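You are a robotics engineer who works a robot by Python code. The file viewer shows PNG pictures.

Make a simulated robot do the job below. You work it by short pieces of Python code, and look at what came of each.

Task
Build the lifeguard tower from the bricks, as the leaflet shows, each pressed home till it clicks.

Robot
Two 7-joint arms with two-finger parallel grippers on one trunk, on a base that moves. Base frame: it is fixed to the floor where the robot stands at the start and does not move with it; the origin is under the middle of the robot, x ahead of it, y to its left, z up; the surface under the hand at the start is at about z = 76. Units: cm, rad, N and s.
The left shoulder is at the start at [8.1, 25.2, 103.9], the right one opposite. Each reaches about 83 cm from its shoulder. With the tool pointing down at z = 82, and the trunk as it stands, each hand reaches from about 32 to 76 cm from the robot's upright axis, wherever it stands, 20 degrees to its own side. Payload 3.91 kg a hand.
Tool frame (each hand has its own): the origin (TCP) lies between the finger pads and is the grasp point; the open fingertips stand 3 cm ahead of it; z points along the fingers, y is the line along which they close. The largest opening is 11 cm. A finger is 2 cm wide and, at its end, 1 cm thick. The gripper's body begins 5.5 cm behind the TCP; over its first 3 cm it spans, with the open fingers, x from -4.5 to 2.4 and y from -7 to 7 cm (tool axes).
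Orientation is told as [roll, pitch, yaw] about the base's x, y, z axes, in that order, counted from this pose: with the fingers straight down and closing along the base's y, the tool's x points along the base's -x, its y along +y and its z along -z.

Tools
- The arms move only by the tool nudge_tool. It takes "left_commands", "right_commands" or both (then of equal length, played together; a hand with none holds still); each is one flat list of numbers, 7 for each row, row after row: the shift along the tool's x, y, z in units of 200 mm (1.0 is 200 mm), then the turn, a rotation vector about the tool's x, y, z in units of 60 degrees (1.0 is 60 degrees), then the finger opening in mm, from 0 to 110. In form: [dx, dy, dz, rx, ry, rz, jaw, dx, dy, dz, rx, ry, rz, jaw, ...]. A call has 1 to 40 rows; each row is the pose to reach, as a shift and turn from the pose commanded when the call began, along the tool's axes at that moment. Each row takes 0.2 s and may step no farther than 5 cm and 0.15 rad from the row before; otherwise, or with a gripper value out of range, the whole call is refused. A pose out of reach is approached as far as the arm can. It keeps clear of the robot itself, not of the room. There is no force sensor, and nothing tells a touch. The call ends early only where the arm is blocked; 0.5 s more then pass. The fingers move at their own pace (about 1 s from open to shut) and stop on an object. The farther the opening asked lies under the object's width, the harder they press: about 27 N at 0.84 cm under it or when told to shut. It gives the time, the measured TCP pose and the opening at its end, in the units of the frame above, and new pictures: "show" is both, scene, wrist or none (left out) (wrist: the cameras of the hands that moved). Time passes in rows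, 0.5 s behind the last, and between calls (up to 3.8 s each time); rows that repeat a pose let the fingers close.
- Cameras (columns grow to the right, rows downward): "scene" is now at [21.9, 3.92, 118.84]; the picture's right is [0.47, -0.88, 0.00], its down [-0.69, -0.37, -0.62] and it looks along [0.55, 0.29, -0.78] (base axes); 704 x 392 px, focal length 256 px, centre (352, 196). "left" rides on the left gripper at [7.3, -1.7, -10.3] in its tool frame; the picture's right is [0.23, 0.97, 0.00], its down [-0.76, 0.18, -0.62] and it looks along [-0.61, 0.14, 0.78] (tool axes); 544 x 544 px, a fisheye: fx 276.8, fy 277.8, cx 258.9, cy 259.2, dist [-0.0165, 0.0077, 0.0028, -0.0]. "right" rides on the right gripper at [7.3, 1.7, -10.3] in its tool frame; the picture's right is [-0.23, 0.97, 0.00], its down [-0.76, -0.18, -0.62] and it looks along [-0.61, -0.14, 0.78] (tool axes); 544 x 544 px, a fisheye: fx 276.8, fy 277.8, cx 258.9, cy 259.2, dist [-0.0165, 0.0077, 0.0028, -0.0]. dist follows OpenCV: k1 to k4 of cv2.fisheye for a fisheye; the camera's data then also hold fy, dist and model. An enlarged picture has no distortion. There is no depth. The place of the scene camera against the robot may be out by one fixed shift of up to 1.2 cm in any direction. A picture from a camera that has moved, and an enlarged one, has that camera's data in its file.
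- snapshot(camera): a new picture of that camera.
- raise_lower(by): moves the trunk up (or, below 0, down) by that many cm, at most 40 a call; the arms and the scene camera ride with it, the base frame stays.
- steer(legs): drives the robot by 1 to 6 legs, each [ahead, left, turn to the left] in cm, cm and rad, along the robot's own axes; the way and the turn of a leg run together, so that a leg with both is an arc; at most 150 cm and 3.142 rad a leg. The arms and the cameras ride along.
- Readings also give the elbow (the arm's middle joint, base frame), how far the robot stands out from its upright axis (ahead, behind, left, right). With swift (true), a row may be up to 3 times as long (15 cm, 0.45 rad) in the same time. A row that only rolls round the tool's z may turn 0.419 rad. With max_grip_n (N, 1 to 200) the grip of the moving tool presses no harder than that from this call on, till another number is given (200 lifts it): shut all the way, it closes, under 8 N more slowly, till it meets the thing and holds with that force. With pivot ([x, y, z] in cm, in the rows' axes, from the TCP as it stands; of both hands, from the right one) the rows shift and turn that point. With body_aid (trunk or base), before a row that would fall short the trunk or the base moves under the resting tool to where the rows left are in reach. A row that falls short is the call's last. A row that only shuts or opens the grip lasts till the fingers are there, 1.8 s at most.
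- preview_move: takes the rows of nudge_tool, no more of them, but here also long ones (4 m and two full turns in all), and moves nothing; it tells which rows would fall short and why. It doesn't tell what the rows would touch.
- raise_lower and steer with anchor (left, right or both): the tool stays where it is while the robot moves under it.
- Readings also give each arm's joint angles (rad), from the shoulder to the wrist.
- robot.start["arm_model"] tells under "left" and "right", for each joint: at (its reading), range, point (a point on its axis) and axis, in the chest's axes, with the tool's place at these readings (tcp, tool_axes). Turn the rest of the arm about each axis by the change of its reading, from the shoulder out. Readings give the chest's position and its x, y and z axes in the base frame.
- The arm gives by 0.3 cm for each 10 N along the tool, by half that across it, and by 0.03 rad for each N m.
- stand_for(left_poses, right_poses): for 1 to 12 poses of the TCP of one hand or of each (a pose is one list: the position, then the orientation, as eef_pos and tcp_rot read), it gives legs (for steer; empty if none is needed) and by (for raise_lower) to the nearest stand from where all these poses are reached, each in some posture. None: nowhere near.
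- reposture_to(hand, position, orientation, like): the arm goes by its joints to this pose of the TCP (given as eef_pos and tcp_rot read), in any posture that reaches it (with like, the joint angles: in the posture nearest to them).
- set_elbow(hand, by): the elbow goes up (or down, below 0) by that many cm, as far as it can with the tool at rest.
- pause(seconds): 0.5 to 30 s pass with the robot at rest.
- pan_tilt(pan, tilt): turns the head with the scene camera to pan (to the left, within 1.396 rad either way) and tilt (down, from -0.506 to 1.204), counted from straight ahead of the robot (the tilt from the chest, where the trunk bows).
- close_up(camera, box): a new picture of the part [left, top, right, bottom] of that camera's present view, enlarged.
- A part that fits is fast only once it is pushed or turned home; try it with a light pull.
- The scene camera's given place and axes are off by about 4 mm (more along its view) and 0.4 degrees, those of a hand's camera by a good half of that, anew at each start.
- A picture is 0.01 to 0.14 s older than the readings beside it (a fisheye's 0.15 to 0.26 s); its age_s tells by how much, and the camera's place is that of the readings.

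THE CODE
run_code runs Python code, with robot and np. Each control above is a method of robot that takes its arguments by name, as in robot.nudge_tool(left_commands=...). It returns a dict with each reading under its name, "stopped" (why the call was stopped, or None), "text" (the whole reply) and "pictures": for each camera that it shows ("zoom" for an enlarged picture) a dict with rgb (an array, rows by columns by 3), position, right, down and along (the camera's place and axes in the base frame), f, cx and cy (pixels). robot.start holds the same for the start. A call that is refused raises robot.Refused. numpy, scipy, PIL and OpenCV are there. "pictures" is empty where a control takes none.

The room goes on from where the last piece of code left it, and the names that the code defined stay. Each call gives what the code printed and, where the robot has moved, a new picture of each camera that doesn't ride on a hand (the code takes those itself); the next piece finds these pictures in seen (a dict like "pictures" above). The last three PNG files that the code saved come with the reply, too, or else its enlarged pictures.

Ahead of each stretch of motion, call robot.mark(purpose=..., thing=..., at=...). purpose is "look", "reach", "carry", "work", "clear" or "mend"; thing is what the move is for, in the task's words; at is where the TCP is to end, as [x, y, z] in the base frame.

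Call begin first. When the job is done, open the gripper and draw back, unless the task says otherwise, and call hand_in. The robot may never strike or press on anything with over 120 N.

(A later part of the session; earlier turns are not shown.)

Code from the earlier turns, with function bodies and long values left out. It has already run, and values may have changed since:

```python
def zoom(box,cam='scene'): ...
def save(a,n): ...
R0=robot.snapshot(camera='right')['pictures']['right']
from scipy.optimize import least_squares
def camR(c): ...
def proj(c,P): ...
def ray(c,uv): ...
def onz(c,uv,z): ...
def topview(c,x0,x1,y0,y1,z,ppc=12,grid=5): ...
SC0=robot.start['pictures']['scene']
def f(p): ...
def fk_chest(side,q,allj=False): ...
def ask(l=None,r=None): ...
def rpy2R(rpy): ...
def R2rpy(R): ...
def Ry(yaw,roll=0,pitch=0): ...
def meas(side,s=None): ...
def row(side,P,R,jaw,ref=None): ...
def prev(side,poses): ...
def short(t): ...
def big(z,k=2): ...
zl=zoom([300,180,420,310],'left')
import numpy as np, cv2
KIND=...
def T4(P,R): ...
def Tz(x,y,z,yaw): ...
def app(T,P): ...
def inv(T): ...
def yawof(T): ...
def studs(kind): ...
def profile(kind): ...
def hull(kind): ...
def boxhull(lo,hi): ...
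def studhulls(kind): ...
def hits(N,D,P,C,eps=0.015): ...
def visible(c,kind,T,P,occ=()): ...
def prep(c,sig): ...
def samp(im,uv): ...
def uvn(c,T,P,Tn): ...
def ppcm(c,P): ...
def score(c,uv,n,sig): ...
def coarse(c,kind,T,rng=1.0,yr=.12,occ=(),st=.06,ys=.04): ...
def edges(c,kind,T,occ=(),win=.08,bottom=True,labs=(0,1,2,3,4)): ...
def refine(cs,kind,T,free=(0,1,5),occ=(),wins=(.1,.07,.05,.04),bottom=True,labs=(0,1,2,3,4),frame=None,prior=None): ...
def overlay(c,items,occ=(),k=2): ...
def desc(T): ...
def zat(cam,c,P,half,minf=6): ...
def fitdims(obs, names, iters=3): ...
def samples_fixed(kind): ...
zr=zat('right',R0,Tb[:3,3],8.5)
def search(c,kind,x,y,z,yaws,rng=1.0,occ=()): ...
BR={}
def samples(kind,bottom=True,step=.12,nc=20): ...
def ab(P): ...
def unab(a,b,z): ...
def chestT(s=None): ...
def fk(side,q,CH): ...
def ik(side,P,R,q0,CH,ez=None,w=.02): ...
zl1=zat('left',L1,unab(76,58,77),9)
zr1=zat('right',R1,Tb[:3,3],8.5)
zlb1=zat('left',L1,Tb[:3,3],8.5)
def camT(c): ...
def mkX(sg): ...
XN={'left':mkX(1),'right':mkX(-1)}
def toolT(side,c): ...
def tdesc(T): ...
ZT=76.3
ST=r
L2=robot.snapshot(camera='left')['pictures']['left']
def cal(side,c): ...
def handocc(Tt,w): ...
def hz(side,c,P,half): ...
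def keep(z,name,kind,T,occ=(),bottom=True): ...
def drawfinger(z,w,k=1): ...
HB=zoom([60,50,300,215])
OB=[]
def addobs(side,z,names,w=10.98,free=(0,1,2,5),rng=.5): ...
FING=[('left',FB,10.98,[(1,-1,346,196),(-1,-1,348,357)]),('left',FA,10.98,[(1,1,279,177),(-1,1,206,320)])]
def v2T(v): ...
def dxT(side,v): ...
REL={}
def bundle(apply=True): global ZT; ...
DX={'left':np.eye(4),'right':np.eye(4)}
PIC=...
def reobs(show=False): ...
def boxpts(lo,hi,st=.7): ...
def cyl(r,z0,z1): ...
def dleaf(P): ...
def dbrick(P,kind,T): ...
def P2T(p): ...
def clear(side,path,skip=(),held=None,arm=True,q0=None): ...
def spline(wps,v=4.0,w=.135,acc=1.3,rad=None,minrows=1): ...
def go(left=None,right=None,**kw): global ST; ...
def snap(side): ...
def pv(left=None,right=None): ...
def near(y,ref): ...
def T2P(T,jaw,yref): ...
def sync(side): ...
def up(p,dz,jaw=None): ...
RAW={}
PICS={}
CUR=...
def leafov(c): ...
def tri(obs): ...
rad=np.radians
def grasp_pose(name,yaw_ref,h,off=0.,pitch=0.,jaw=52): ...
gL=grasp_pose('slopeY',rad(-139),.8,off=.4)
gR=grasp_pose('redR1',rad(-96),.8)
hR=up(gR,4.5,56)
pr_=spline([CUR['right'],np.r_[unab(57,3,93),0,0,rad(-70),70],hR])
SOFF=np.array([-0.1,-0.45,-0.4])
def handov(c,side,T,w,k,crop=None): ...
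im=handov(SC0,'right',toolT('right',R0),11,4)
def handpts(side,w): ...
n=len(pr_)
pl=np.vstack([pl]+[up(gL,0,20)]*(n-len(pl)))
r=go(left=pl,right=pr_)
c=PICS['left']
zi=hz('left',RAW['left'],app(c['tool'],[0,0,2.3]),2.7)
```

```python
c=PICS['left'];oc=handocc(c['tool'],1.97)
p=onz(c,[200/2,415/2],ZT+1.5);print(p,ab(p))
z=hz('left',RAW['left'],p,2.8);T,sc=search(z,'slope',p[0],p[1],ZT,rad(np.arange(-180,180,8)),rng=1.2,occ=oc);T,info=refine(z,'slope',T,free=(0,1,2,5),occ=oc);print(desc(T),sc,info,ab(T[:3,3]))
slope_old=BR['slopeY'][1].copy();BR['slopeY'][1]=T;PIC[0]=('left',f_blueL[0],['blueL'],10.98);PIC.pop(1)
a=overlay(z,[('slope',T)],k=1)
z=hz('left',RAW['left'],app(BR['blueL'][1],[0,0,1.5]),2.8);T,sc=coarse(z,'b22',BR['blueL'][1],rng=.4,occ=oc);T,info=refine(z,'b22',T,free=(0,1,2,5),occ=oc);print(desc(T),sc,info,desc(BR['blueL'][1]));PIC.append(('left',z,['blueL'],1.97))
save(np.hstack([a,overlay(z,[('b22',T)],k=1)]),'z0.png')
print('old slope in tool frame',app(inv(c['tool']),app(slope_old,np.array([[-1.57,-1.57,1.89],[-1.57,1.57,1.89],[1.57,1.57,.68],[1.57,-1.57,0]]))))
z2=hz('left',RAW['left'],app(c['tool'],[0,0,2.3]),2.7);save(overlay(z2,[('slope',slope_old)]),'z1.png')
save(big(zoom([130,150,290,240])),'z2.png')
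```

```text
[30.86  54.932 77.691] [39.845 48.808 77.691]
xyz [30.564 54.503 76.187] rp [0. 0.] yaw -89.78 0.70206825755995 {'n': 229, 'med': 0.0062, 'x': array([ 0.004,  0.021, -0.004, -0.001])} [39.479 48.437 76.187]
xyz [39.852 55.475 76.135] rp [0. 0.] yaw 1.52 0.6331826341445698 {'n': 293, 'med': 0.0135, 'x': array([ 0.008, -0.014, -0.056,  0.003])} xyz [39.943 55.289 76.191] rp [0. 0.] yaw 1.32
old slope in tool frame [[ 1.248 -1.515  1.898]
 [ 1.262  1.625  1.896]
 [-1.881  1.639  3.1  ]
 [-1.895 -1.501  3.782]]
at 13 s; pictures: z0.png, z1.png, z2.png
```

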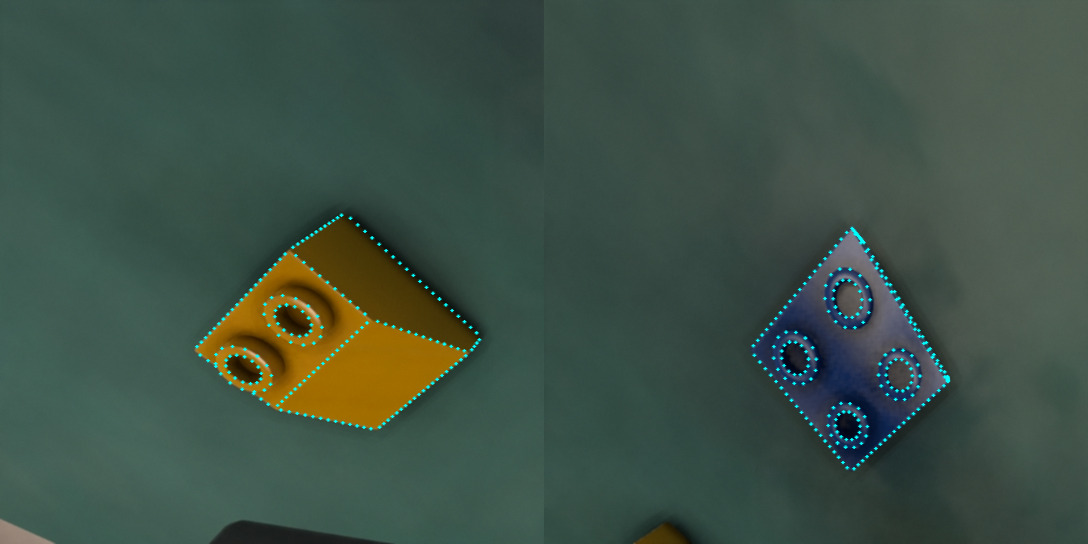

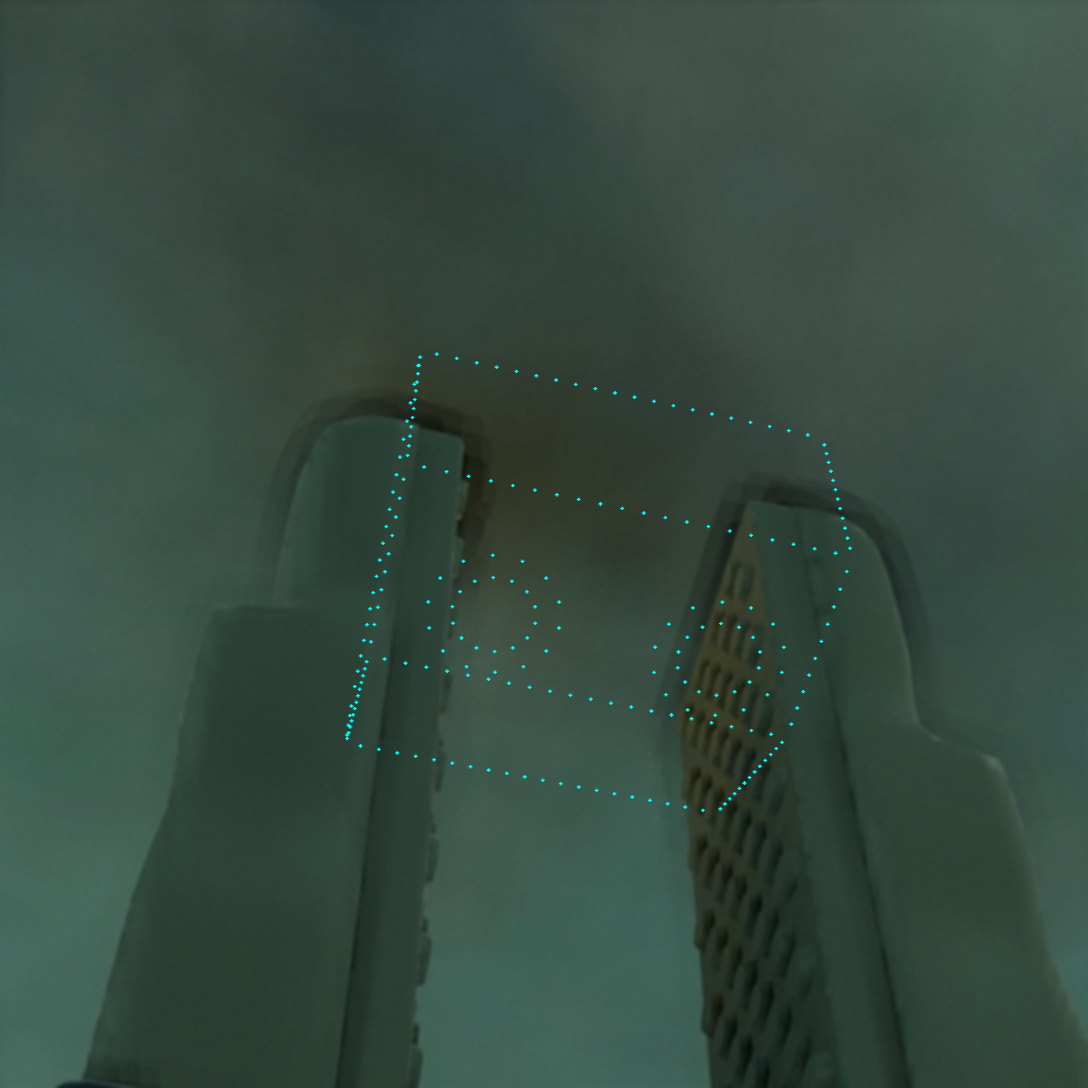

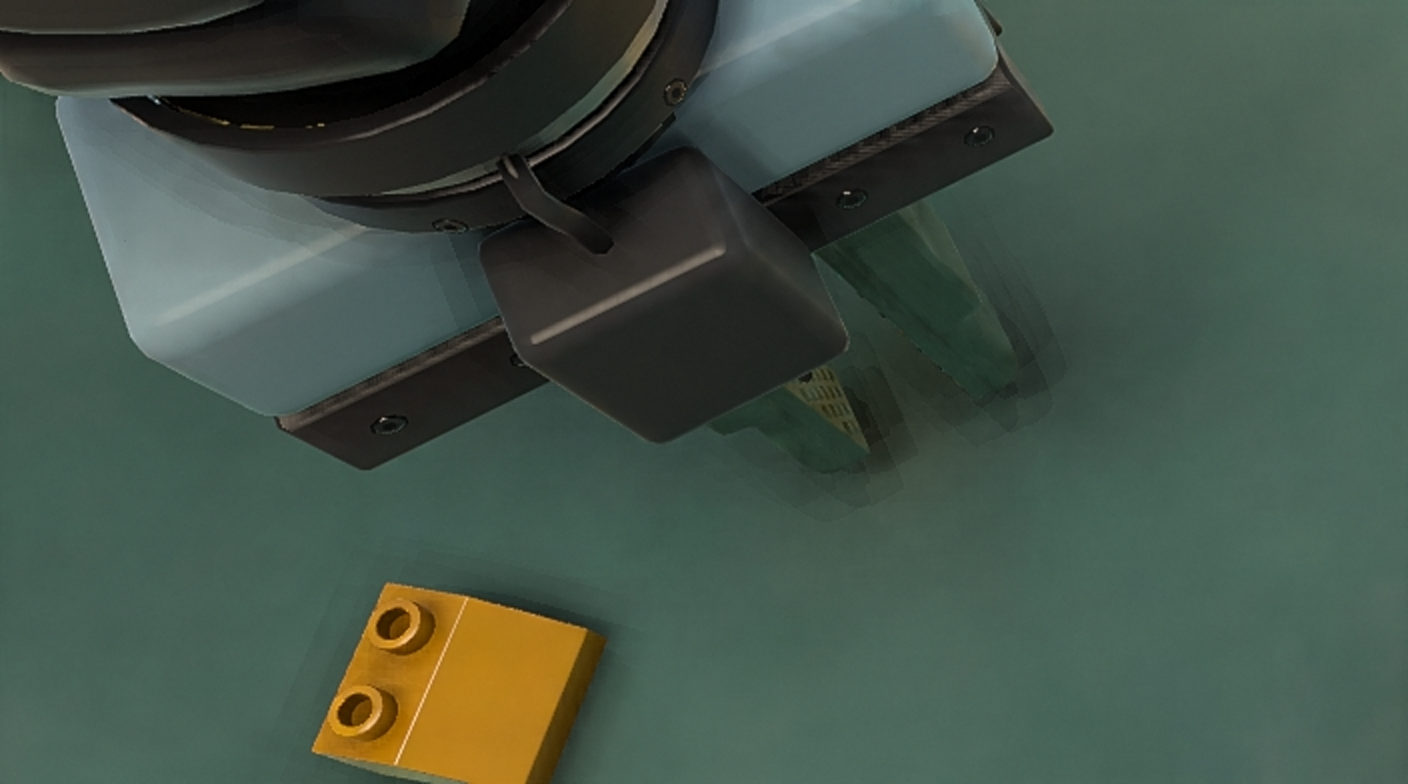

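```python
gL=grasp_pose('slopeY',rad(-90),.6,off=.4);print(gL)
pv(left=[up(CUR['left'],4),up(gL,4),gL])
c=PICS['right'];oc=handocc(c['tool'],5.58);ims=[]
for n,half in(('redR1',2.8),('yel1',4),('base',8)):
    kind,T=BR[n];z=hz('right',RAW['right'],app(T,[0,0,1]),half)
    try:
        T,sc=coarse(z,kind,T,rng=.7,yr=0,occ=oc);T,info=refine(z,kind,T,free=(0,1,2,5),occ=oc,wins=(.12,.1,.07,.05,.04));print(n,desc(T),round(sc,2),info,desc(BR[n][1]));ims.append(overlay(z,[(kind,T)],oc,k=1));globals()['g_'+n]=z
    except Exception as ex: print(n,'not seen')
save(np.hstack(ims),'z0.png')
FR=hz('right',RAW['right'],app(c['tool'],[0,0,2.3]),3.3);save(drawfinger(FR,5.58,2),'z1.png');save(big(c),'z2.png')
```

```text
[30.562 54.903 79.787  0.     0.    -1.567 52.   ]
left preview: left hand would fall short: row 2, 3 (row 2: joint 4 at its end (1 is at the shoulder); short by 4.7 cm and 0.401 rad; the last pose is in reach with the trunk moved by 10.0 cm; with body_aid the robot looks for a place from which the rows are in reach)
redR1 xyz [60.042 12.803 75.964] rp [0. 0.] yaw -6.59 0.68 {'n': 319, 'med': 0.0063, 'x': array([ 0.011, -0.069, -0.227, -0.01 ])} xyz [59.711 12.732 76.191] rp [0. 0.] yaw -6.00
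yel1 xyz [52.442  6.325 75.952] rp [0. 0.] yaw -13.14 0.64 {'n': 295, 'med': 0.0046, 'x': array([-0.057, -0.133, -0.238, -0.01 ])} xyz [52.239  6.198 76.191] rp [0. 0.] yaw -12.57
base xyz [43.978 28.885 75.964] rp [0. 0.] yaw -101.93 0.43 {'n': 1521, 'med': 0.0152, 'x': array([-0.174,  0.147, -0.227, -0.014])} xyz [43.592 28.598 76.191] rp [0. 0.] yaw -101.12
at 13 s; pictures: scene, z0.png, z1.png, z2.png
```

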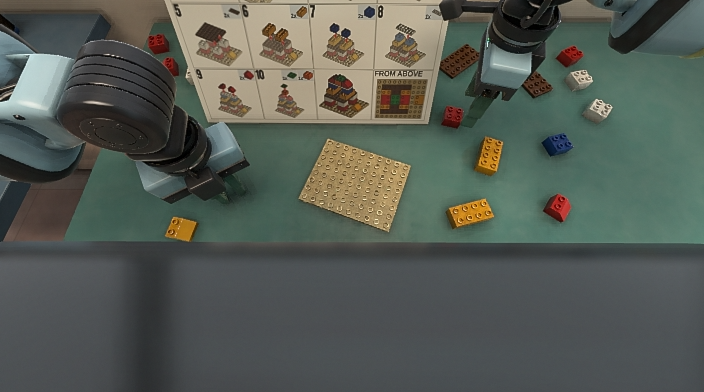

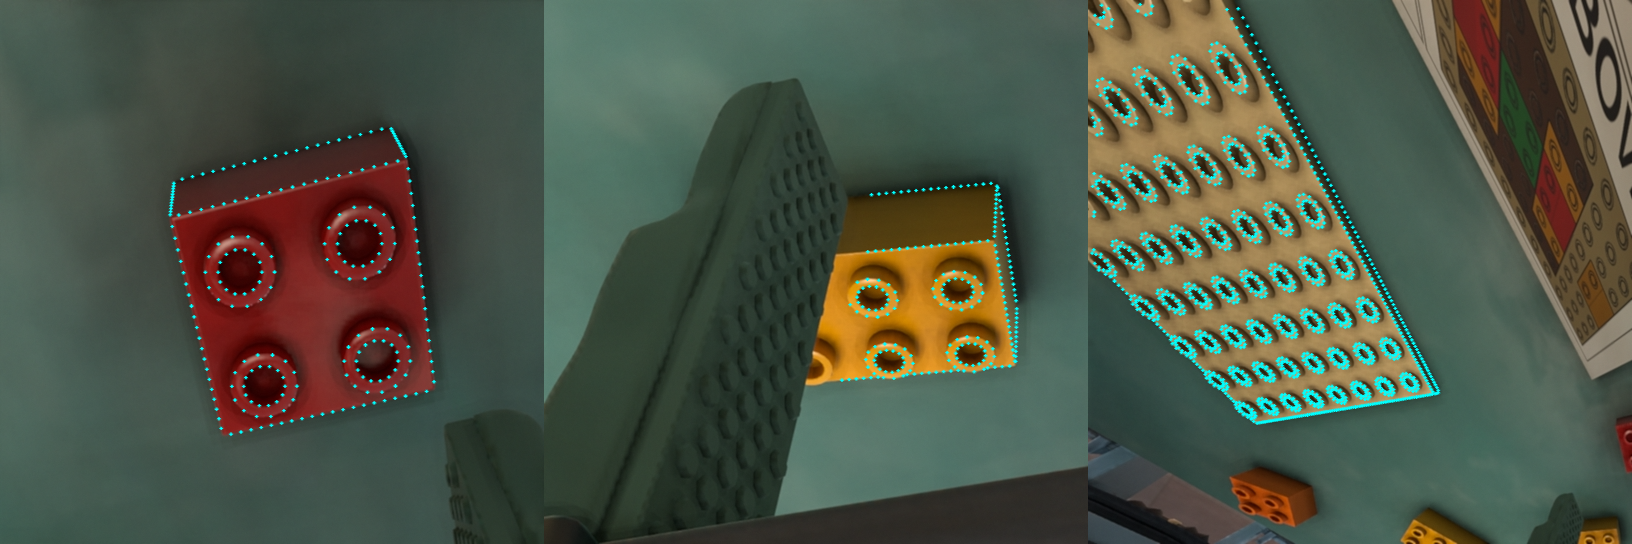

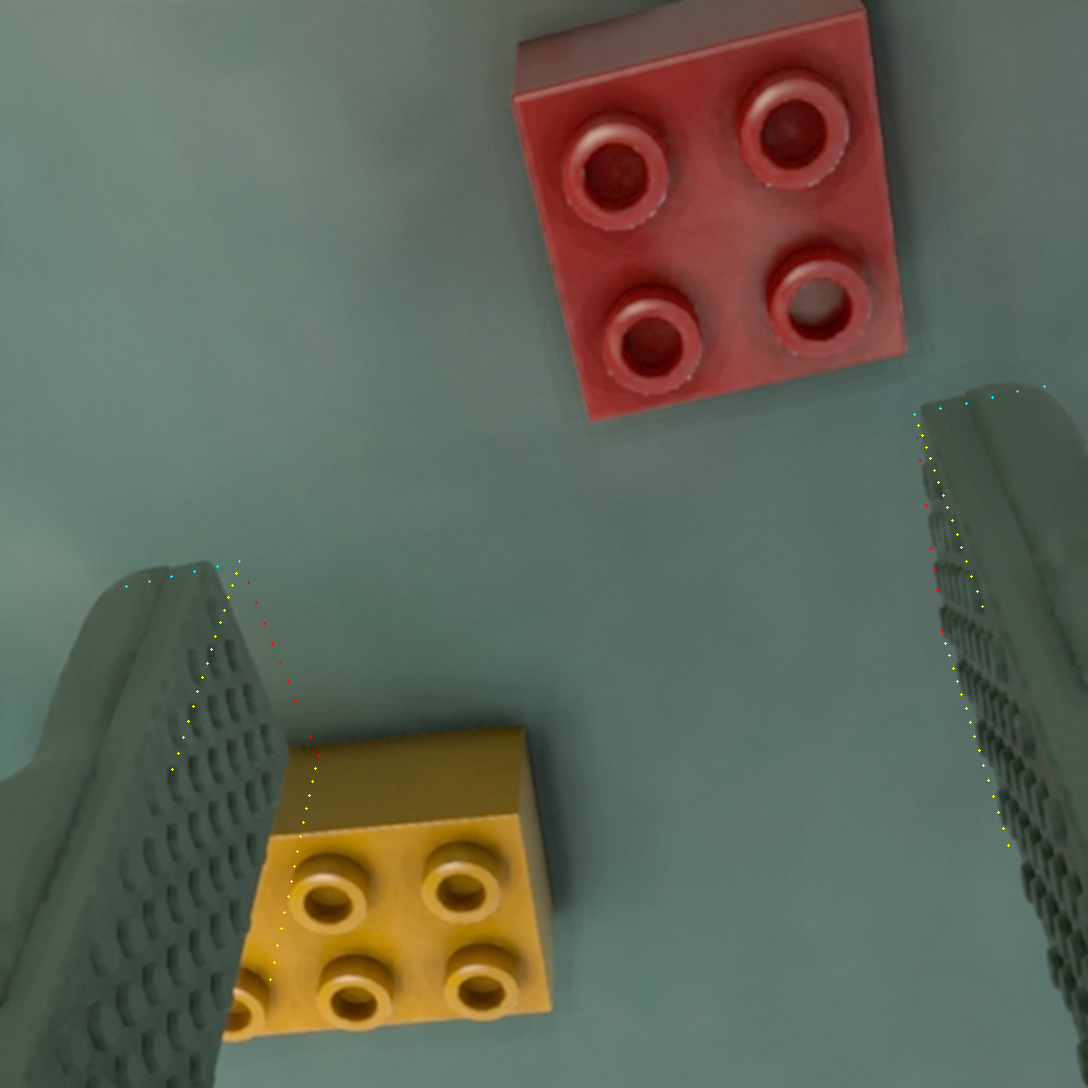

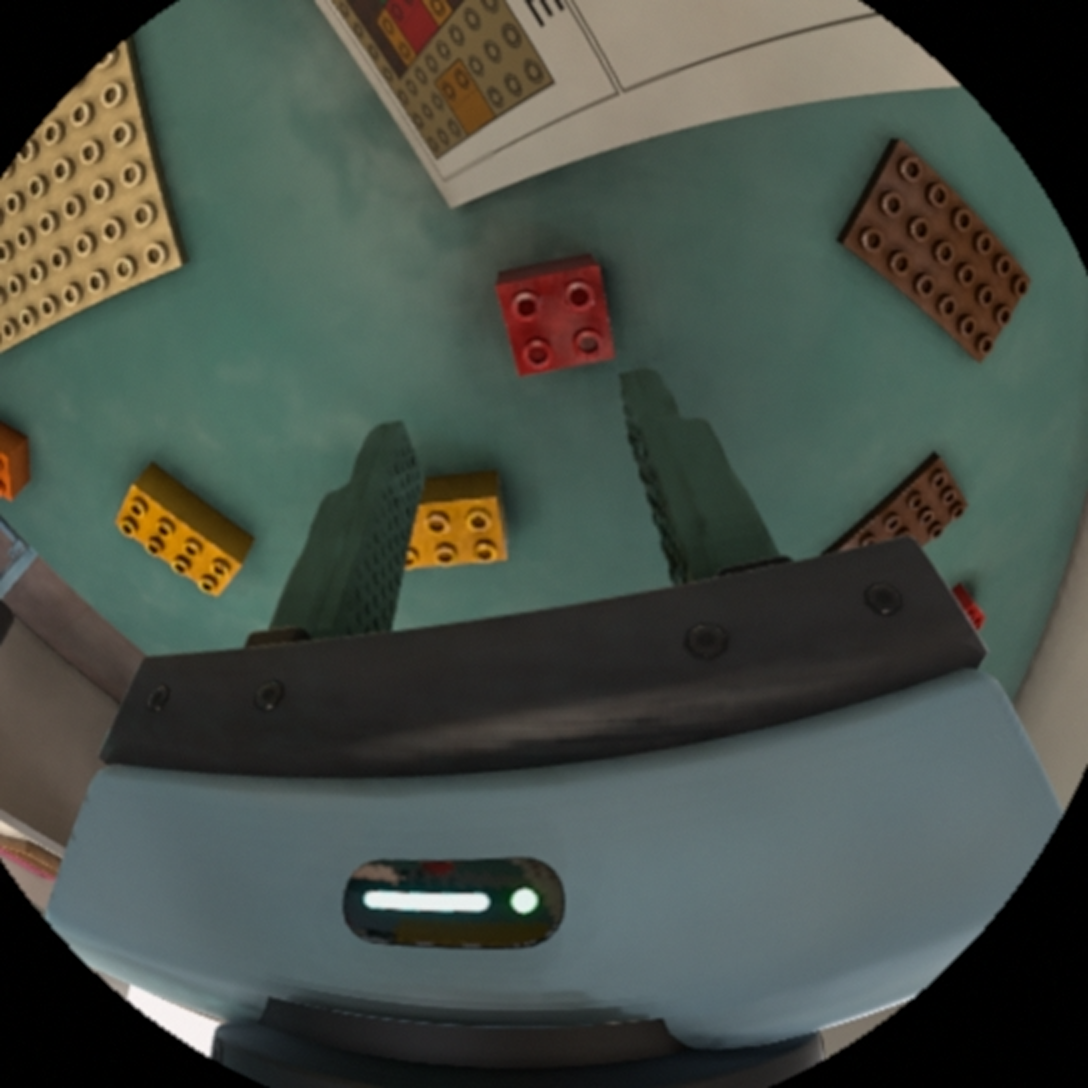

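```python
FING=FING[:2]+[('left',zi,1.97,[(1,-1,463/2,438/2),(1,1,750/2,502/2),(-1,1,682/2,722/2)]),('right',FR,5.58,[(1,-1,211/2,561/2),(-1,-1,289/2,752/2),(1,1,922/2,407/2)])]
PIC=[('left',f_slopeY[0],['slopeY0'],10.98),('left',f_blueL[0],['blueL'],10.98),('left',f_base[0],['base'],10.98),('left',zlb1,['base'],10.98),('left',zl1,['whiteL1','whiteL2','slopeL','redL2'],10.98),('left',zl,['whiteL1','plateW'],10.98),('right',zr,['base'],10.99),('right',zr1,['base'],10.99),PIC[-1],('right',g_redR1,['redR1'],5.58),('right',g_yel1,['yel1'],5.58),('right',g_base,['base'],5.58)]
BR['slopeY0']=['slope',slope_old]
for n,half in(('brown1',5),('yel2',4)):
    PIC.append(('right',hz('right',RAW['right'],app(BR[n][1],[0,0,1]),half),[n],5.58))
def reobs(show=False,dzs=(0,)):
    OB.clear()
    for side,z,names,w in PIC:
        z=cal(side,z);oc=handocc(z['tool'],w)
        for n in names:
            kind,T=BR[n];fr=(0,1,2,3,4,5) if n=='base' else (0,1,2,5);best=[]
            for dz in dzs:
                T1,sc=coarse(z,kind,Tz(0,0,dz,0)@T,rng=.48,yr=0,occ=oc);best.append((sc,T1))
            T=max(best,key=lambda a:a[0])[1]
            T,info=refine(z,kind,T,free=fr,occ=oc,wins=(.12,.1,.08,.07,.06,.05));keep(z,n,kind,T,oc)
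            if show: print(side,n,desc(T),info['med'])
def bundle2(apply=False,scale=True,sp=.04,sr=.0015):
    global ZT
    names=sorted({o[2] for o in OB if o[2] not in REL});key=lambda z:tuple(z['tool'][:3,3].round(2));views=sorted({key(o[1]) for o in OB});k0=16+3*len(names)
    def un(x):
        D={'left':dxT('left',x[:6]),'right':dxT('right',x[6:12])};zt=ZT+x[12];Ts={}
        for i,n in enumerate(names):
            T=BR[n][1];v=x[16+3*i:19+3*i];Ts[n]=Tz(T[0,3]+v[0],T[1,3]+v[1],zt,yawof(T)+v[2])
        return D,zt,Ts
    def cam(side,z,D,E=np.eye(4)):
        Tc=z['tool']@E@D[side]@XN[side];return dict(z,position=Tc[:3,3],right=Tc[:3,0],down=Tc[:3,1],along=Tc[:3,2])
    def res(x,split=False):
        D,zt,Ts=un(x);o=[]
        for side,z,n,kind,e in OB:
            j=k0+6*views.index(key(z));cc=cam(side,z,D,v2T(x[j:j+6]));o.append(((proj(cc,app(Ts[n],e[0]*(1+x[15])))-e[1])*e[2]).sum(1)*np.sqrt(e[3]/len(e[0])*40)/ppcm(cc,Ts[n][:3,3])/.02)
        for side,z,w,pts in FING:
            cc=cam(side,z,D)
            for sx,sy,u,v in pts:
                p=app(z['tool'],[sx*(1+x[14]),sy*(w/2+x[13]),3]);o.append((proj(cc,p)-[u,v])/ppcm(cc,p)/.02)
        if split: return o
        o.append(x[:12]/np.tile([.2,.2,.2,.004,.004,.004],2));o.append(x[13:15]/.15);o.append(x[15:16]/(.03 if scale else 1e-5));o.append(x[k0:]/np.tile([sp]*3+[sr]*3,len(views)));return np.concatenate(o)
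    s=least_squares(res,np.zeros(k0+6*len(views)),loss='soft_l1',f_scale=1,x_scale='jac',max_nfev=25);D,zt,Ts=un(s.x)
    sd=np.sqrt(np.diag(np.linalg.inv(s.jac.T@s.jac)))
    print('cost',round(s.cost,1),'left',s.x[:3],np.degrees(s.x[3:6]),sd[:3]);print('right',s.x[6:9],np.degrees(s.x[9:12]),sd[6:9]);print('table',round(zt,3),round(sd[12],3),'pad',s.x[13:15],'scale',s.x[15].round(4),sd[15].round(4));print('base',desc(Ts['base']))
    print(np.c_[np.array(views),s.x[k0:].reshape(-1,6)*[1,1,1,57.3,57.3,57.3]].round(2));print([r_.round(1).tolist() for r_ in res(s.x,True)[len(OB):]])
    if apply:
        DX.update(D);ZT=zt
        for n in BR: BR[n][1][2,3]=zt
        for n in names: BR[n][1]=Ts[n]
reobs(True,(-.25,0,.25));bundle2();bundle2(scale=False)
```

```text
left slopeY0 xyz [37.419 48.19  76.17 ] rp [0. 0.] yaw -138.89 0.0045
left blueL xyz [39.922 55.291 76.009] rp [0. 0.] yaw 1.15 0.0104
left base xyz [43.599 28.539 76.112] rp [0.09 0.2 ] yaw -101.36 0.0135
left base xyz [43.572 28.663 76.248] rp [ 0.11 -0.04] yaw -100.83 0.0413
left whiteL1 xyz [61.62  64.757 76.115] rp [0. 0.] yaw 13.90 0.0107
left whiteL2 xyz [72.18  69.225 76.176] rp [0. 0.] yaw -23.10 0.0137
left slopeL xyz [62.485 71.546 76.003] rp [0. 0.] yaw 116.60 0.0136
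left redL2 xyz [68.823 76.565 75.837] rp [0. 0.] yaw 26.69 0.0127
left whiteL1 xyz [61.44  64.699 76.406] rp [0. 0.] yaw 13.64 0.0172
left plateW xyz [52.25  67.434 76.506] rp [0. 0.] yaw 63.54 0.0163
right base xyz [43.586 28.529 76.273] rp [0.22 0.08] yaw -101.21 0.0225
right base xyz [43.598 28.609 76.236] rp [0.22 0.02] yaw -101.11 0.0124
left blueL xyz [39.855 55.474 76.146] rp [0. 0.] yaw 1.54 0.0143
right redR1 xyz [60.042 12.803 75.963] rp [0. 0.] yaw -6.59 0.0065
right yel1 xyz [52.442  6.326 75.954] rp [0. 0.] yaw -13.14 0.005
right base xyz [43.973 28.884 75.961] rp [-0.05 -0.15] yaw -101.86 0.0147
right brown1 xyz [75.804 11.255 75.997] rp [0. 0.] yaw -41.41 0.0144
right yel2 xyz [40.942  9.839 75.949] rp [0. 0.] yaw -66.19 0.0066
cost 474.3 left [-0.139 -0.179  0.112] [-0.06   0.205 -0.091] [0.03  0.026 0.042]
right [-0.393 -0.058  0.496] [0.098 0.209 0.015] [0.039 0.026 0.059]
table 75.937 0.058 pad [ 0.109 -0.022] scale 0.0015 0.001
base xyz [43.654 28.576 75.937] rp [0. 0.] yaw -101.01
[[ 37.62  48.45  79.98  -0.     0.01  -0.     0.02   0.    -0.  ]
 [ 37.63  48.59  86.95   0.08  -0.15  -0.02  -0.08   0.    -0.36]
 [ 37.8   72.26 110.44   0.01  -0.03  -0.02  -0.06  -0.01   0.05]
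 [ 40.7   43.81 110.43  -0.05   0.02   0.02   0.12   0.03   0.02]
 [ 48.16   1.77 100.32  -0.03  -0.04   0.02   0.04   0.02   0.03]
 [ 52.2   32.06 100.31   0.05  -0.04   0.09   0.03   0.04   0.09]
 [ 58.34  11.43  84.34   0.03  -0.07  -0.17  -0.03  -0.02  -0.66]]
[[1.0, 0.1], [-0.4, 0.2], [0.2, 0.2], [-2.3, -0.5], [-0.4, 0.5], [1.5, 0.1], [0.3, -0.6], [0.2, -0.4], [0.6, 0.7], [0.5, 0.0]]
cost 475.4 left [-0.144 -0.177  0.117] [-0.058  0.209 -0.085] [0.031 0.027 0.044]
right [-0.394 -0.055  0.498] [0.098 0.208 0.021] [0.041 0.026 0.064]
table 75.975 0.054 pad [ 0.108 -0.022] scale 0.0 0.0
base xyz [43.65  28.583 75.975] rp [0. 0.] yaw -101.02
[[ 37.62  48.45  79.98  -0.02   0.03  -0.02   0.02   0.01   0.  ]
 [ 37.63  48.59  86.95   0.07  -0.13  -0.03  -0.09  -0.    -0.36]
 [ 37.8   72.26 110.44   0.01  -0.08  -0.    -0.07  -0.01   0.05]
 [ 40.7   43.81 110.43  -0.05   0.02   0.02   0.14   0.02   0.02]
 [ 48.16   1.77 100.32  -0.03  -0.     0.03   0.03   0.02   0.03]
 [ 52.2   32.06 100.31   0.05  -0.04   0.1    0.03   0.04   0.09]
 [ 58.34  11.43  84.34   0.05  -0.1   -0.18  -0.03  -0.02  -0.66]]
[[1.0, 0.1], [-0.4, 0.2], [0.2, 0.1], [-2.2, -0.5], [-0.4, 0.4], [1.4, 0.1], [0.3, -0.7], [0.1, -0.3], [0.5, 0.8], [0.3, 0.1]]
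at 13 s; pictures: 134_zoom.png, 135_zoom.png
```

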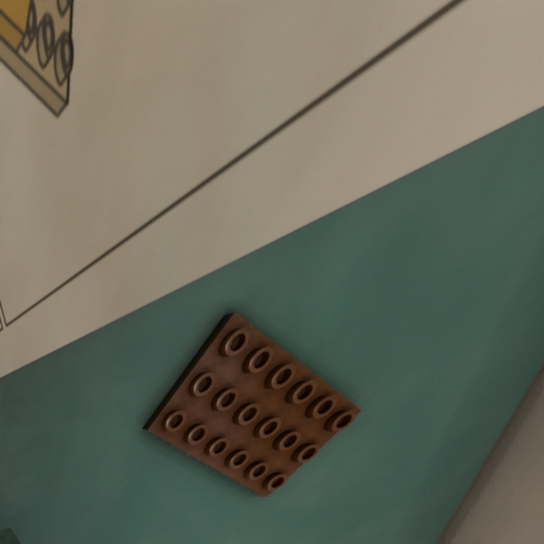

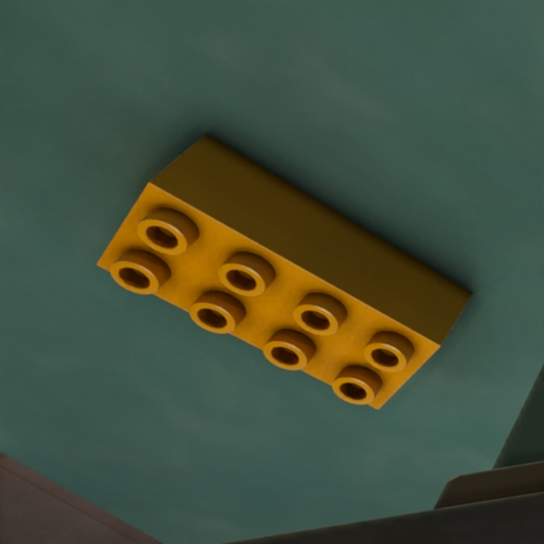

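```python
bundle2(apply=True,scale=False);del BR['slopeY0']
def measure(side,name,half=None,rng=.6,yr=.04,show='z0.png',extra=()):
    c=PICS[side]=cal(side,RAW[side]);oc=handocc(c['tool'],ST[side+'_width'])+list(extra);kind,T=BR[name]
    half=half or .8*KIND[kind][0]+1.0;z=hz(side,RAW[side],app(T,[0,0,profile(kind)[2]*.7]),half)
    T,sc=max((coarse(z,kind,Tz(0,0,ZT+dz-T[2,3],0)@T,rng=rng,yr=yr,occ=oc) for dz in(-.15,.15)),key=lambda a:a[1])
    T,info=refine(z,kind,T,free=(0,1,2,5),occ=oc,wins=(.12,.1,.07,.05,.04));print(name,desc(T),'score',round(sc,2),info['n'],info['med'],'moved',(T[:3,3]-BR[name][1][:3,3]).round(2))
    if show: save(overlay(z,[(kind,T)],oc,k=1),show)
    if sc>.3 and info['med']<.03 and abs(T[2,3]-ZT)<.45: BR[name][1]=T
    else: print('!! doubtful fit')
    return T
def resync(side):
    # aim relative to where the hand really is
    CUR[side]=T2P(PICS[side]['tool'],CUR[side][6],CUR[side][5])
measure('right','redR1');resync('right')
gR=grasp_pose('redR1',rad(-96),.6,off=0,jaw=46)
p=spline([CUR['right'],up(gR,2.2,48),gR],v=2,acc=.6,minrows=7,rad=[1.5]);print(clear('right',p,skip=['redR1'],arm=False)[0])
robot.mark(purpose='reach',thing='red brick',at=[float(x) for x in gR[:3]])
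r=go(right=p)
measure('right','redR1');print(app(inv(PICS['right']['tool']),BR['redR1'][1][:3,3]))
```

```text
cost 475.4 left [-0.144 -0.177  0.117] [-0.058  0.209 -0.085] [0.031 0.027 0.044]
right [-0.394 -0.055  0.498] [0.098 0.208 0.021] [0.041 0.026 0.064]
table 75.975 0.054 pad [ 0.108 -0.022] scale 0.0 0.0
base xyz [43.65  28.583 75.975] rp [0. 0.] yaw -101.02
[[ 37.62  48.45  79.98  -0.02   0.03  -0.02   0.02   0.01   0.  ]
 [ 37.63  48.59  86.95   0.07  -0.13  -0.03  -0.09  -0.    -0.36]
 [ 37.8   72.26 110.44   0.01  -0.08  -0.    -0.07  -0.01   0.05]
 [ 40.7   43.81 110.43  -0.05   0.02   0.02   0.14   0.02   0.02]
 [ 48.16   1.77 100.32  -0.03  -0.     0.03   0.03   0.02   0.03]
 [ 52.2   32.06 100.31   0.05  -0.04   0.1    0.03   0.04   0.09]
 [ 58.34  11.43  84.34   0.05  -0.1   -0.18  -0.03  -0.02  -0.66]]
[[1.0, 0.1], [-0.4, 0.2], [0.2, 0.1], [-2.2, -0.5], [-0.4, 0.4], [1.4, 0.1], [0.3, -0.7], [0.1, -0.3], [0.5, 0.8], [0.3, 0.1]]
redR1 xyz [60.072 12.652 75.767] rp [0. 0.] yaw -6.42 score 0.71 320 0.0061 moved [ 0.1  -0.08 -0.21]
{'leaf': (0.4, (6, 'cam'))}
t=14.5 right at [60.077 12.679 79.585] rpy [ -0.21   0.09 -96.25] off [0.005 0.028 0.218] [0.11 0.2  0.16] w=4.59 q=[2.129, 0.688, -1.702, 1.756, -1.614, 1.429, -0.222] elb=[47.36, -15.24, 102.94]
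redR1 xyz [60.06  12.745 76.123] rp [0. 0.] yaw -5.56 score 0.7 361 0.005 moved [-0.01  0.09  0.36]
[ 0.058 -0.011  3.462]
at 15 s; pictures: scene, z0.png
```

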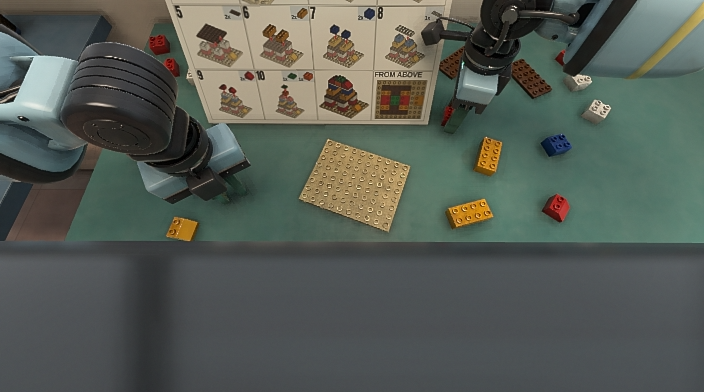

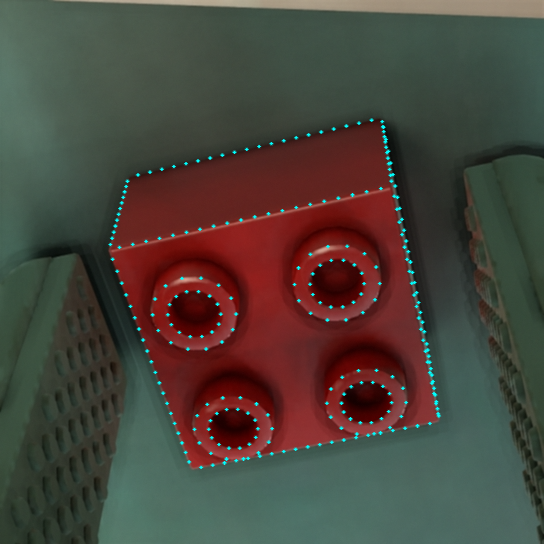

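```python
# undo the resync, so that CUR is the robot's own commanded pose
Tdelta=inv(P2T(np.r_[58.336,11.426,84.342,rad([0.05,-0.18,-96.26])]))@P2T(CUR['right'])
CUR['right']=T2P(P2T(hR)@Tdelta,46,rad(-96));print(CUR['right'])
r=go(right=[up(CUR['right'],0,0)],max_grip_n=7)
measure('right','redR1');print(app(inv(PICS['right']['tool']),BR['redR1'][1][:3,3]));print(r['text'])
```

```text
[60.133 12.739 79.519 -0.001  0.003 -1.678 46.   ]
t=15.9 right at [60.077 12.679 79.585] rpy [ -0.2    0.09 -96.25] off [-0.055 -0.06   0.066] [-0.08  0.16 -0.1 ] w=3.13 q=[2.129, 0.688, -1.702, 1.756, -1.614, 1.429, -0.222] elb=[47.36, -15.24, 102.94]
redR1 xyz [60.087 12.746 76.155] rp [0. 0.] yaw -5.96 score 0.68 286 0.0049 moved [0.03 0.   0.03]
[0.062 0.015 3.43 ]
clock: 15.9
left_eef_pos: [37.71, 48.49, 80.01]
left_tcp_rot: [0.0, 0.004, -2.429]
left_width: 1.97
left_joint angles: [2.039, 0.941, -1.635, 2.382, 1.403, -1.513, -1.145]
left_elbow: [26.05, 76.56, 101.38]
right_eef_pos: [60.02, 12.74, 79.51]
right_tcp_rot: [-0.002, 0.002, -1.681]
right_width: 3.13
right_joint angles: [2.129, 0.688, -1.702, 1.756, -1.614, 1.429, -0.222]
right_elbow: [47.36, -15.24, 102.94]
right joints allow a turn about the tool's z of: [3.142, -2.793]
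trunk travel left (down, up): [-30.0, 21.4]
robot x, y, heading: [4.84, 22.22, 0.172]
stands out: [58.8, 31.5, 56.9, 51.0]
chest position: [11.35, 23.44, 105.21]
chest axes: [[0.8222, 0.1388, -0.552], [-0.1664, 0.9861, 0.0], [0.5443, 0.0919, 0.8339]]
head pan, tilt: [0.0, 1.199]
at 16 s; pictures: scene, z0.png
```

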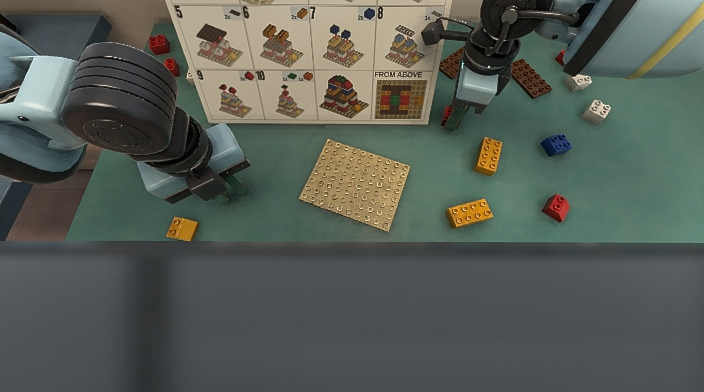

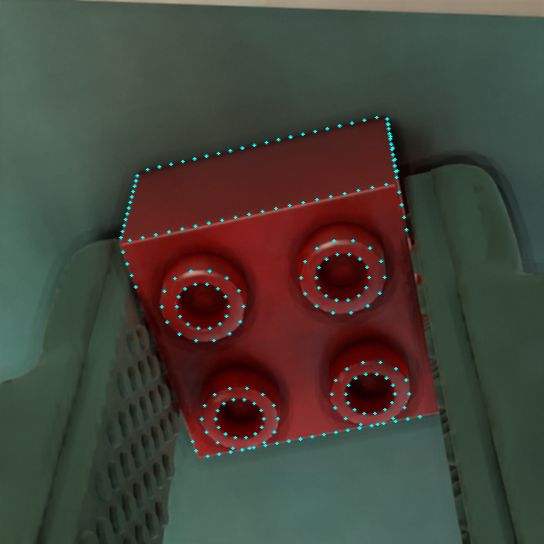

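```python
p0=CUR['right'].copy()
r=go(right=[up(p0,0,38),up(p0,.1,38),up(p0,.2,38),up(p0,.2,38),up(p0,.2,0)],max_grip_n=7)
r=go(right=[up(CUR['right'],0,0)],max_grip_n=14)
measure('right','redR1');print(app(inv(PICS['right']['tool']),BR['redR1'][1][:3,3]))
```

```text
t=17.7 right at [60.022 12.584 79.82 ] rpy [ -0.27   0.06 -96.2 ] off [-0.111 -0.155  0.101] [-0.09  0.23 -0.05] w=3.12 q=[2.133, 0.689, -1.698, 1.758, -1.611, 1.435, -0.222] elb=[47.33, -15.27, 103.2]
t=18.0 right at [60.021 12.585 79.819] rpy [ -0.27   0.07 -96.2 ] off [-0.111 -0.154  0.1  ] [-0.09  0.23 -0.05] w=3.05 q=[2.133, 0.689, -1.698, 1.758, -1.611, 1.435, -0.222] elb=[47.33, -15.27, 103.2]
redR1 xyz [60.021 12.637 76.103] rp [0. 0.] yaw -6.10 score 0.65 284 0.0053 moved [-0.07 -0.11 -0.05]
[0.047 0.011 3.717]
at 18 s; pictures: scene, z0.png
```

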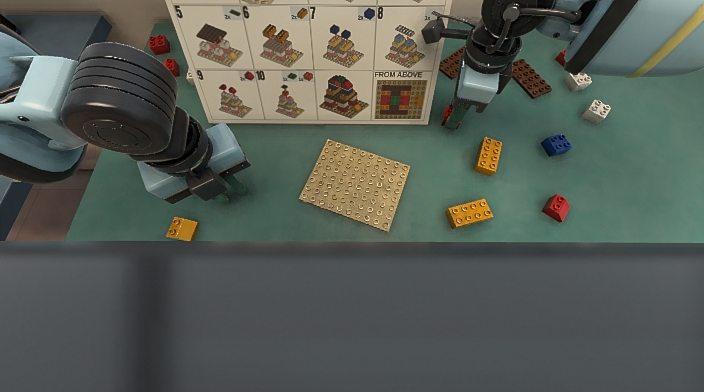

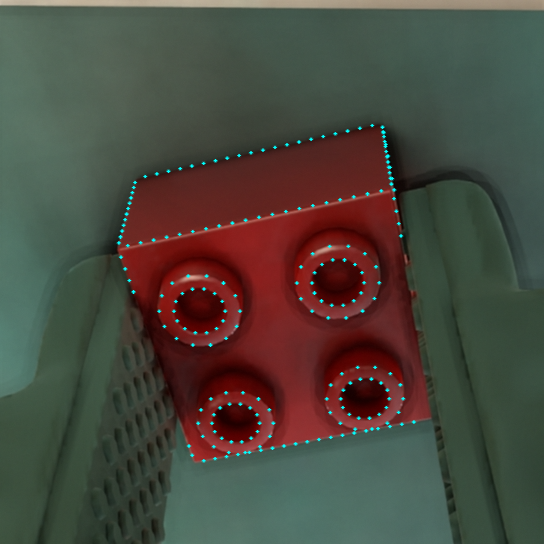

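```python
HELD={'right':('redR1',inv(PICS['right']['tool'])@BR['redR1'][1])}
robot.mark(purpose='mend',thing='yellow slope brick',at=[30.6,54.9,79.6])
r=robot.raise_lower(by=10);ST=r;print(r['text'])
for s_ in('left','right'): print(s_,tdesc(snap(s_)['tool']),CUR[s_])
```

```text
clock: 19.8
left_eef_pos: [37.63, 48.43, 90.03]
left_tcp_rot: [0.0, 0.002, -2.429]
left_width: 1.97
left_joint angles: [1.567, 0.894, -1.223, 2.325, 1.337, -1.745, -1.236]
left_elbow: [23.67, 75.69, 104.47]
right_eef_pos: [60.03, 12.61, 89.46]
right_tcp_rot: [-0.002, 0.002, -1.681]
right_width: 3.11
right_joint angles: [1.775, 0.653, -1.365, 1.684, -1.768, 1.635, -0.29]
right_elbow: [45.5, -14.47, 107.07]
trunk travel left (down, up): [-40.0, 11.4]
robot x, y, heading: [4.84, 22.22, 0.172]
stands out: [58.7, 29.0, 56.6, 50.3]
chest position: [9.49, 23.07, 114.59]
chest axes: [[0.8812, 0.1487, -0.4487], [-0.1664, 0.9861, 0.0], [0.4424, 0.0746, 0.8937]]
head pan, tilt: [0.0, 1.199]
left [37.603 48.353 89.983] rpy [   0.07    0.07 -139.04] [37.724 48.459 79.991  0.     0.    -2.423 20.   ]
right [60.059 12.615 89.491] rpy [ -0.21   0.12 -96.24] [60.133 12.739 79.719 -0.001  0.003 -1.678  0.   ]
at 20 s; pictures: scene
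```

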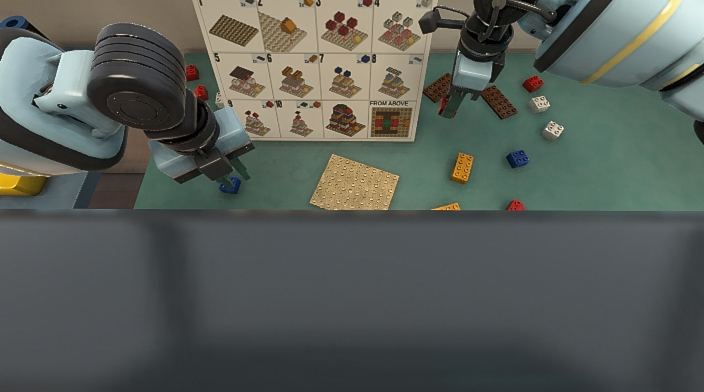

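```python
CUR['left'][2]=89.99;CUR['right'][2]=89.45
BR['slopeY'][1][2,3]=ZT;heldR=BR.pop('redR1')
gL=grasp_pose('slopeY',rad(-90),.62,off=.4,jaw=48);hL=up(gL,3.2,50)
p=spline([CUR['left'],up(hL,2.5),hL],rad=[3]);print(len(p),clear('left',p,skip=['slopeY']));pv(left=np.vstack([p,gL]))
```

```text
10 ({}, array([ 1.25,  1.22, -1.21,  2.46,  1.11, -1.53, -0.53]))
left preview: every row is in reach
at 20 s; pictures: scene
```

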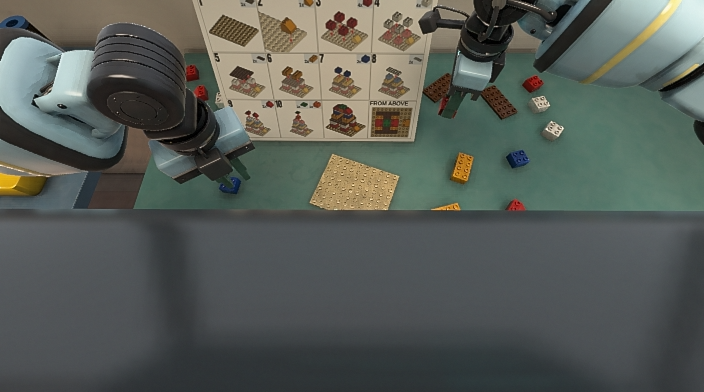

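```python
r=go(left=p)
T=measure('left','slopeY');print(app(inv(PICS['left']['tool']),T[:3,3]))
```

```text
t=22.4 left at [30.395 54.792 82.88 ] rpy [  0.16   0.12 -89.63] off [-0.168 -0.111  0.085] [ 0.12 -0.15  0.14] w=4.96 q=[1.265, 1.22, -1.227, 2.459, 1.108, -1.52, -0.527] elb=[12.36, 79.95, 104.6]
slopeY xyz [30.37  54.302 76.142] rp [0. 0.] yaw -89.63 score 0.7 301 0.005 moved [-0.19 -0.2   0.17]
[-0.504 -0.046  6.737]
at 22 s; pictures: scene, z0.png
```

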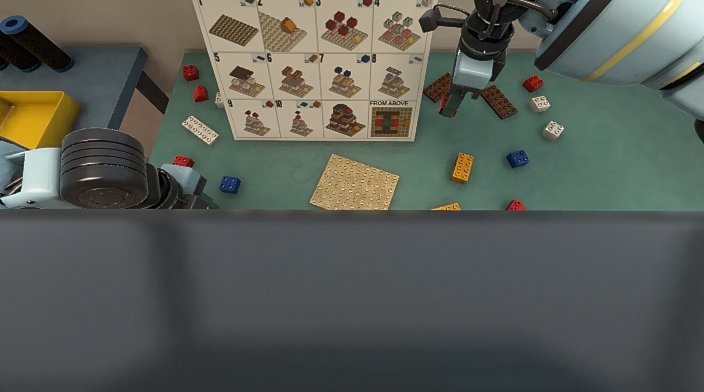

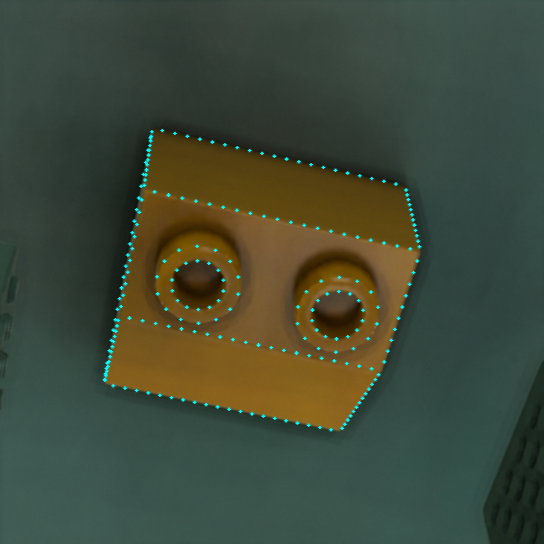

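```python
def rel(side,p):
    q=T2P(PICS[side]['tool'],0,CUR[side][5]);o=np.array(p,float);o[:3]+=CUR[side][:3]-q[:3];o[5]+=CUR[side][5]-q[5];return o
def inhand(side,name,T0=None,show='z1.png',free=(0,1,2,3,4,5)):
    c=PICS[side]=cal(side,RAW[side]);Tt=c['tool'];kind=KINDOF[name];oc=handocc(Tt,ST[side+'_width']+.12)
    T=Tt@(HELD[side][1] if T0 is None else T0);z=hz(side,RAW[side],app(T,[0,0,profile(kind)[2]*.7]),.8*KIND[kind][0]+.8)
    T1,sc=coarse(z,kind,T,rng=.3,yr=0,occ=oc);T1,info=refine(z,kind,T1,free=free,occ=oc,wins=(.12,.1,.07,.05,.04),frame=Tt[:3,:3])
    G=inv(Tt)@T1;print('in hand',name,'pos',G[:3,3],'world',desc(T1),'score',round(sc,2),info['n'],info['med'])
    if show: save(overlay(z,[(kind,T1)],oc,k=1),show)
    HELD[side]=(name,G);return G,z
KINDOF={n:v[0] for n,v in BR.items()};KINDOF['redR1']='b22'
gL=rel('left',grasp_pose('slopeY',rad(-90),.62,off=.4,jaw=46));G0=inv(P2T(grasp_pose('slopeY',rad(-90),.62,off=.4)))@BR['slopeY'][1]
p=spline([CUR['left'],gL],v=1.5,acc=.5,minrows=5)
r=go(left=np.vstack([p,gL,up(gL,0,0)]),max_grip_n=7)
G,z=inhand('left','slopeY',G0)
```

```text
t=25.0 left at [30.467 54.683 79.7  ] rpy [  0.09   0.1  -89.83] off [-0.068 -0.13   0.023] [ 0.1  -0.09 -0.07] w=3.12 q=[1.204, 1.194, -1.267, 2.405, 1.019, -1.468, -0.539] elb=[12.67, 79.77, 103.55]
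in hand slopeY pos [-0.438 -0.028  3.567] world xyz [30.446 54.251 76.133] rp [0.19 0.12] yaw -89.27 score 0.65 243 0.0065
at 25 s; pictures: scene, z1.png
```

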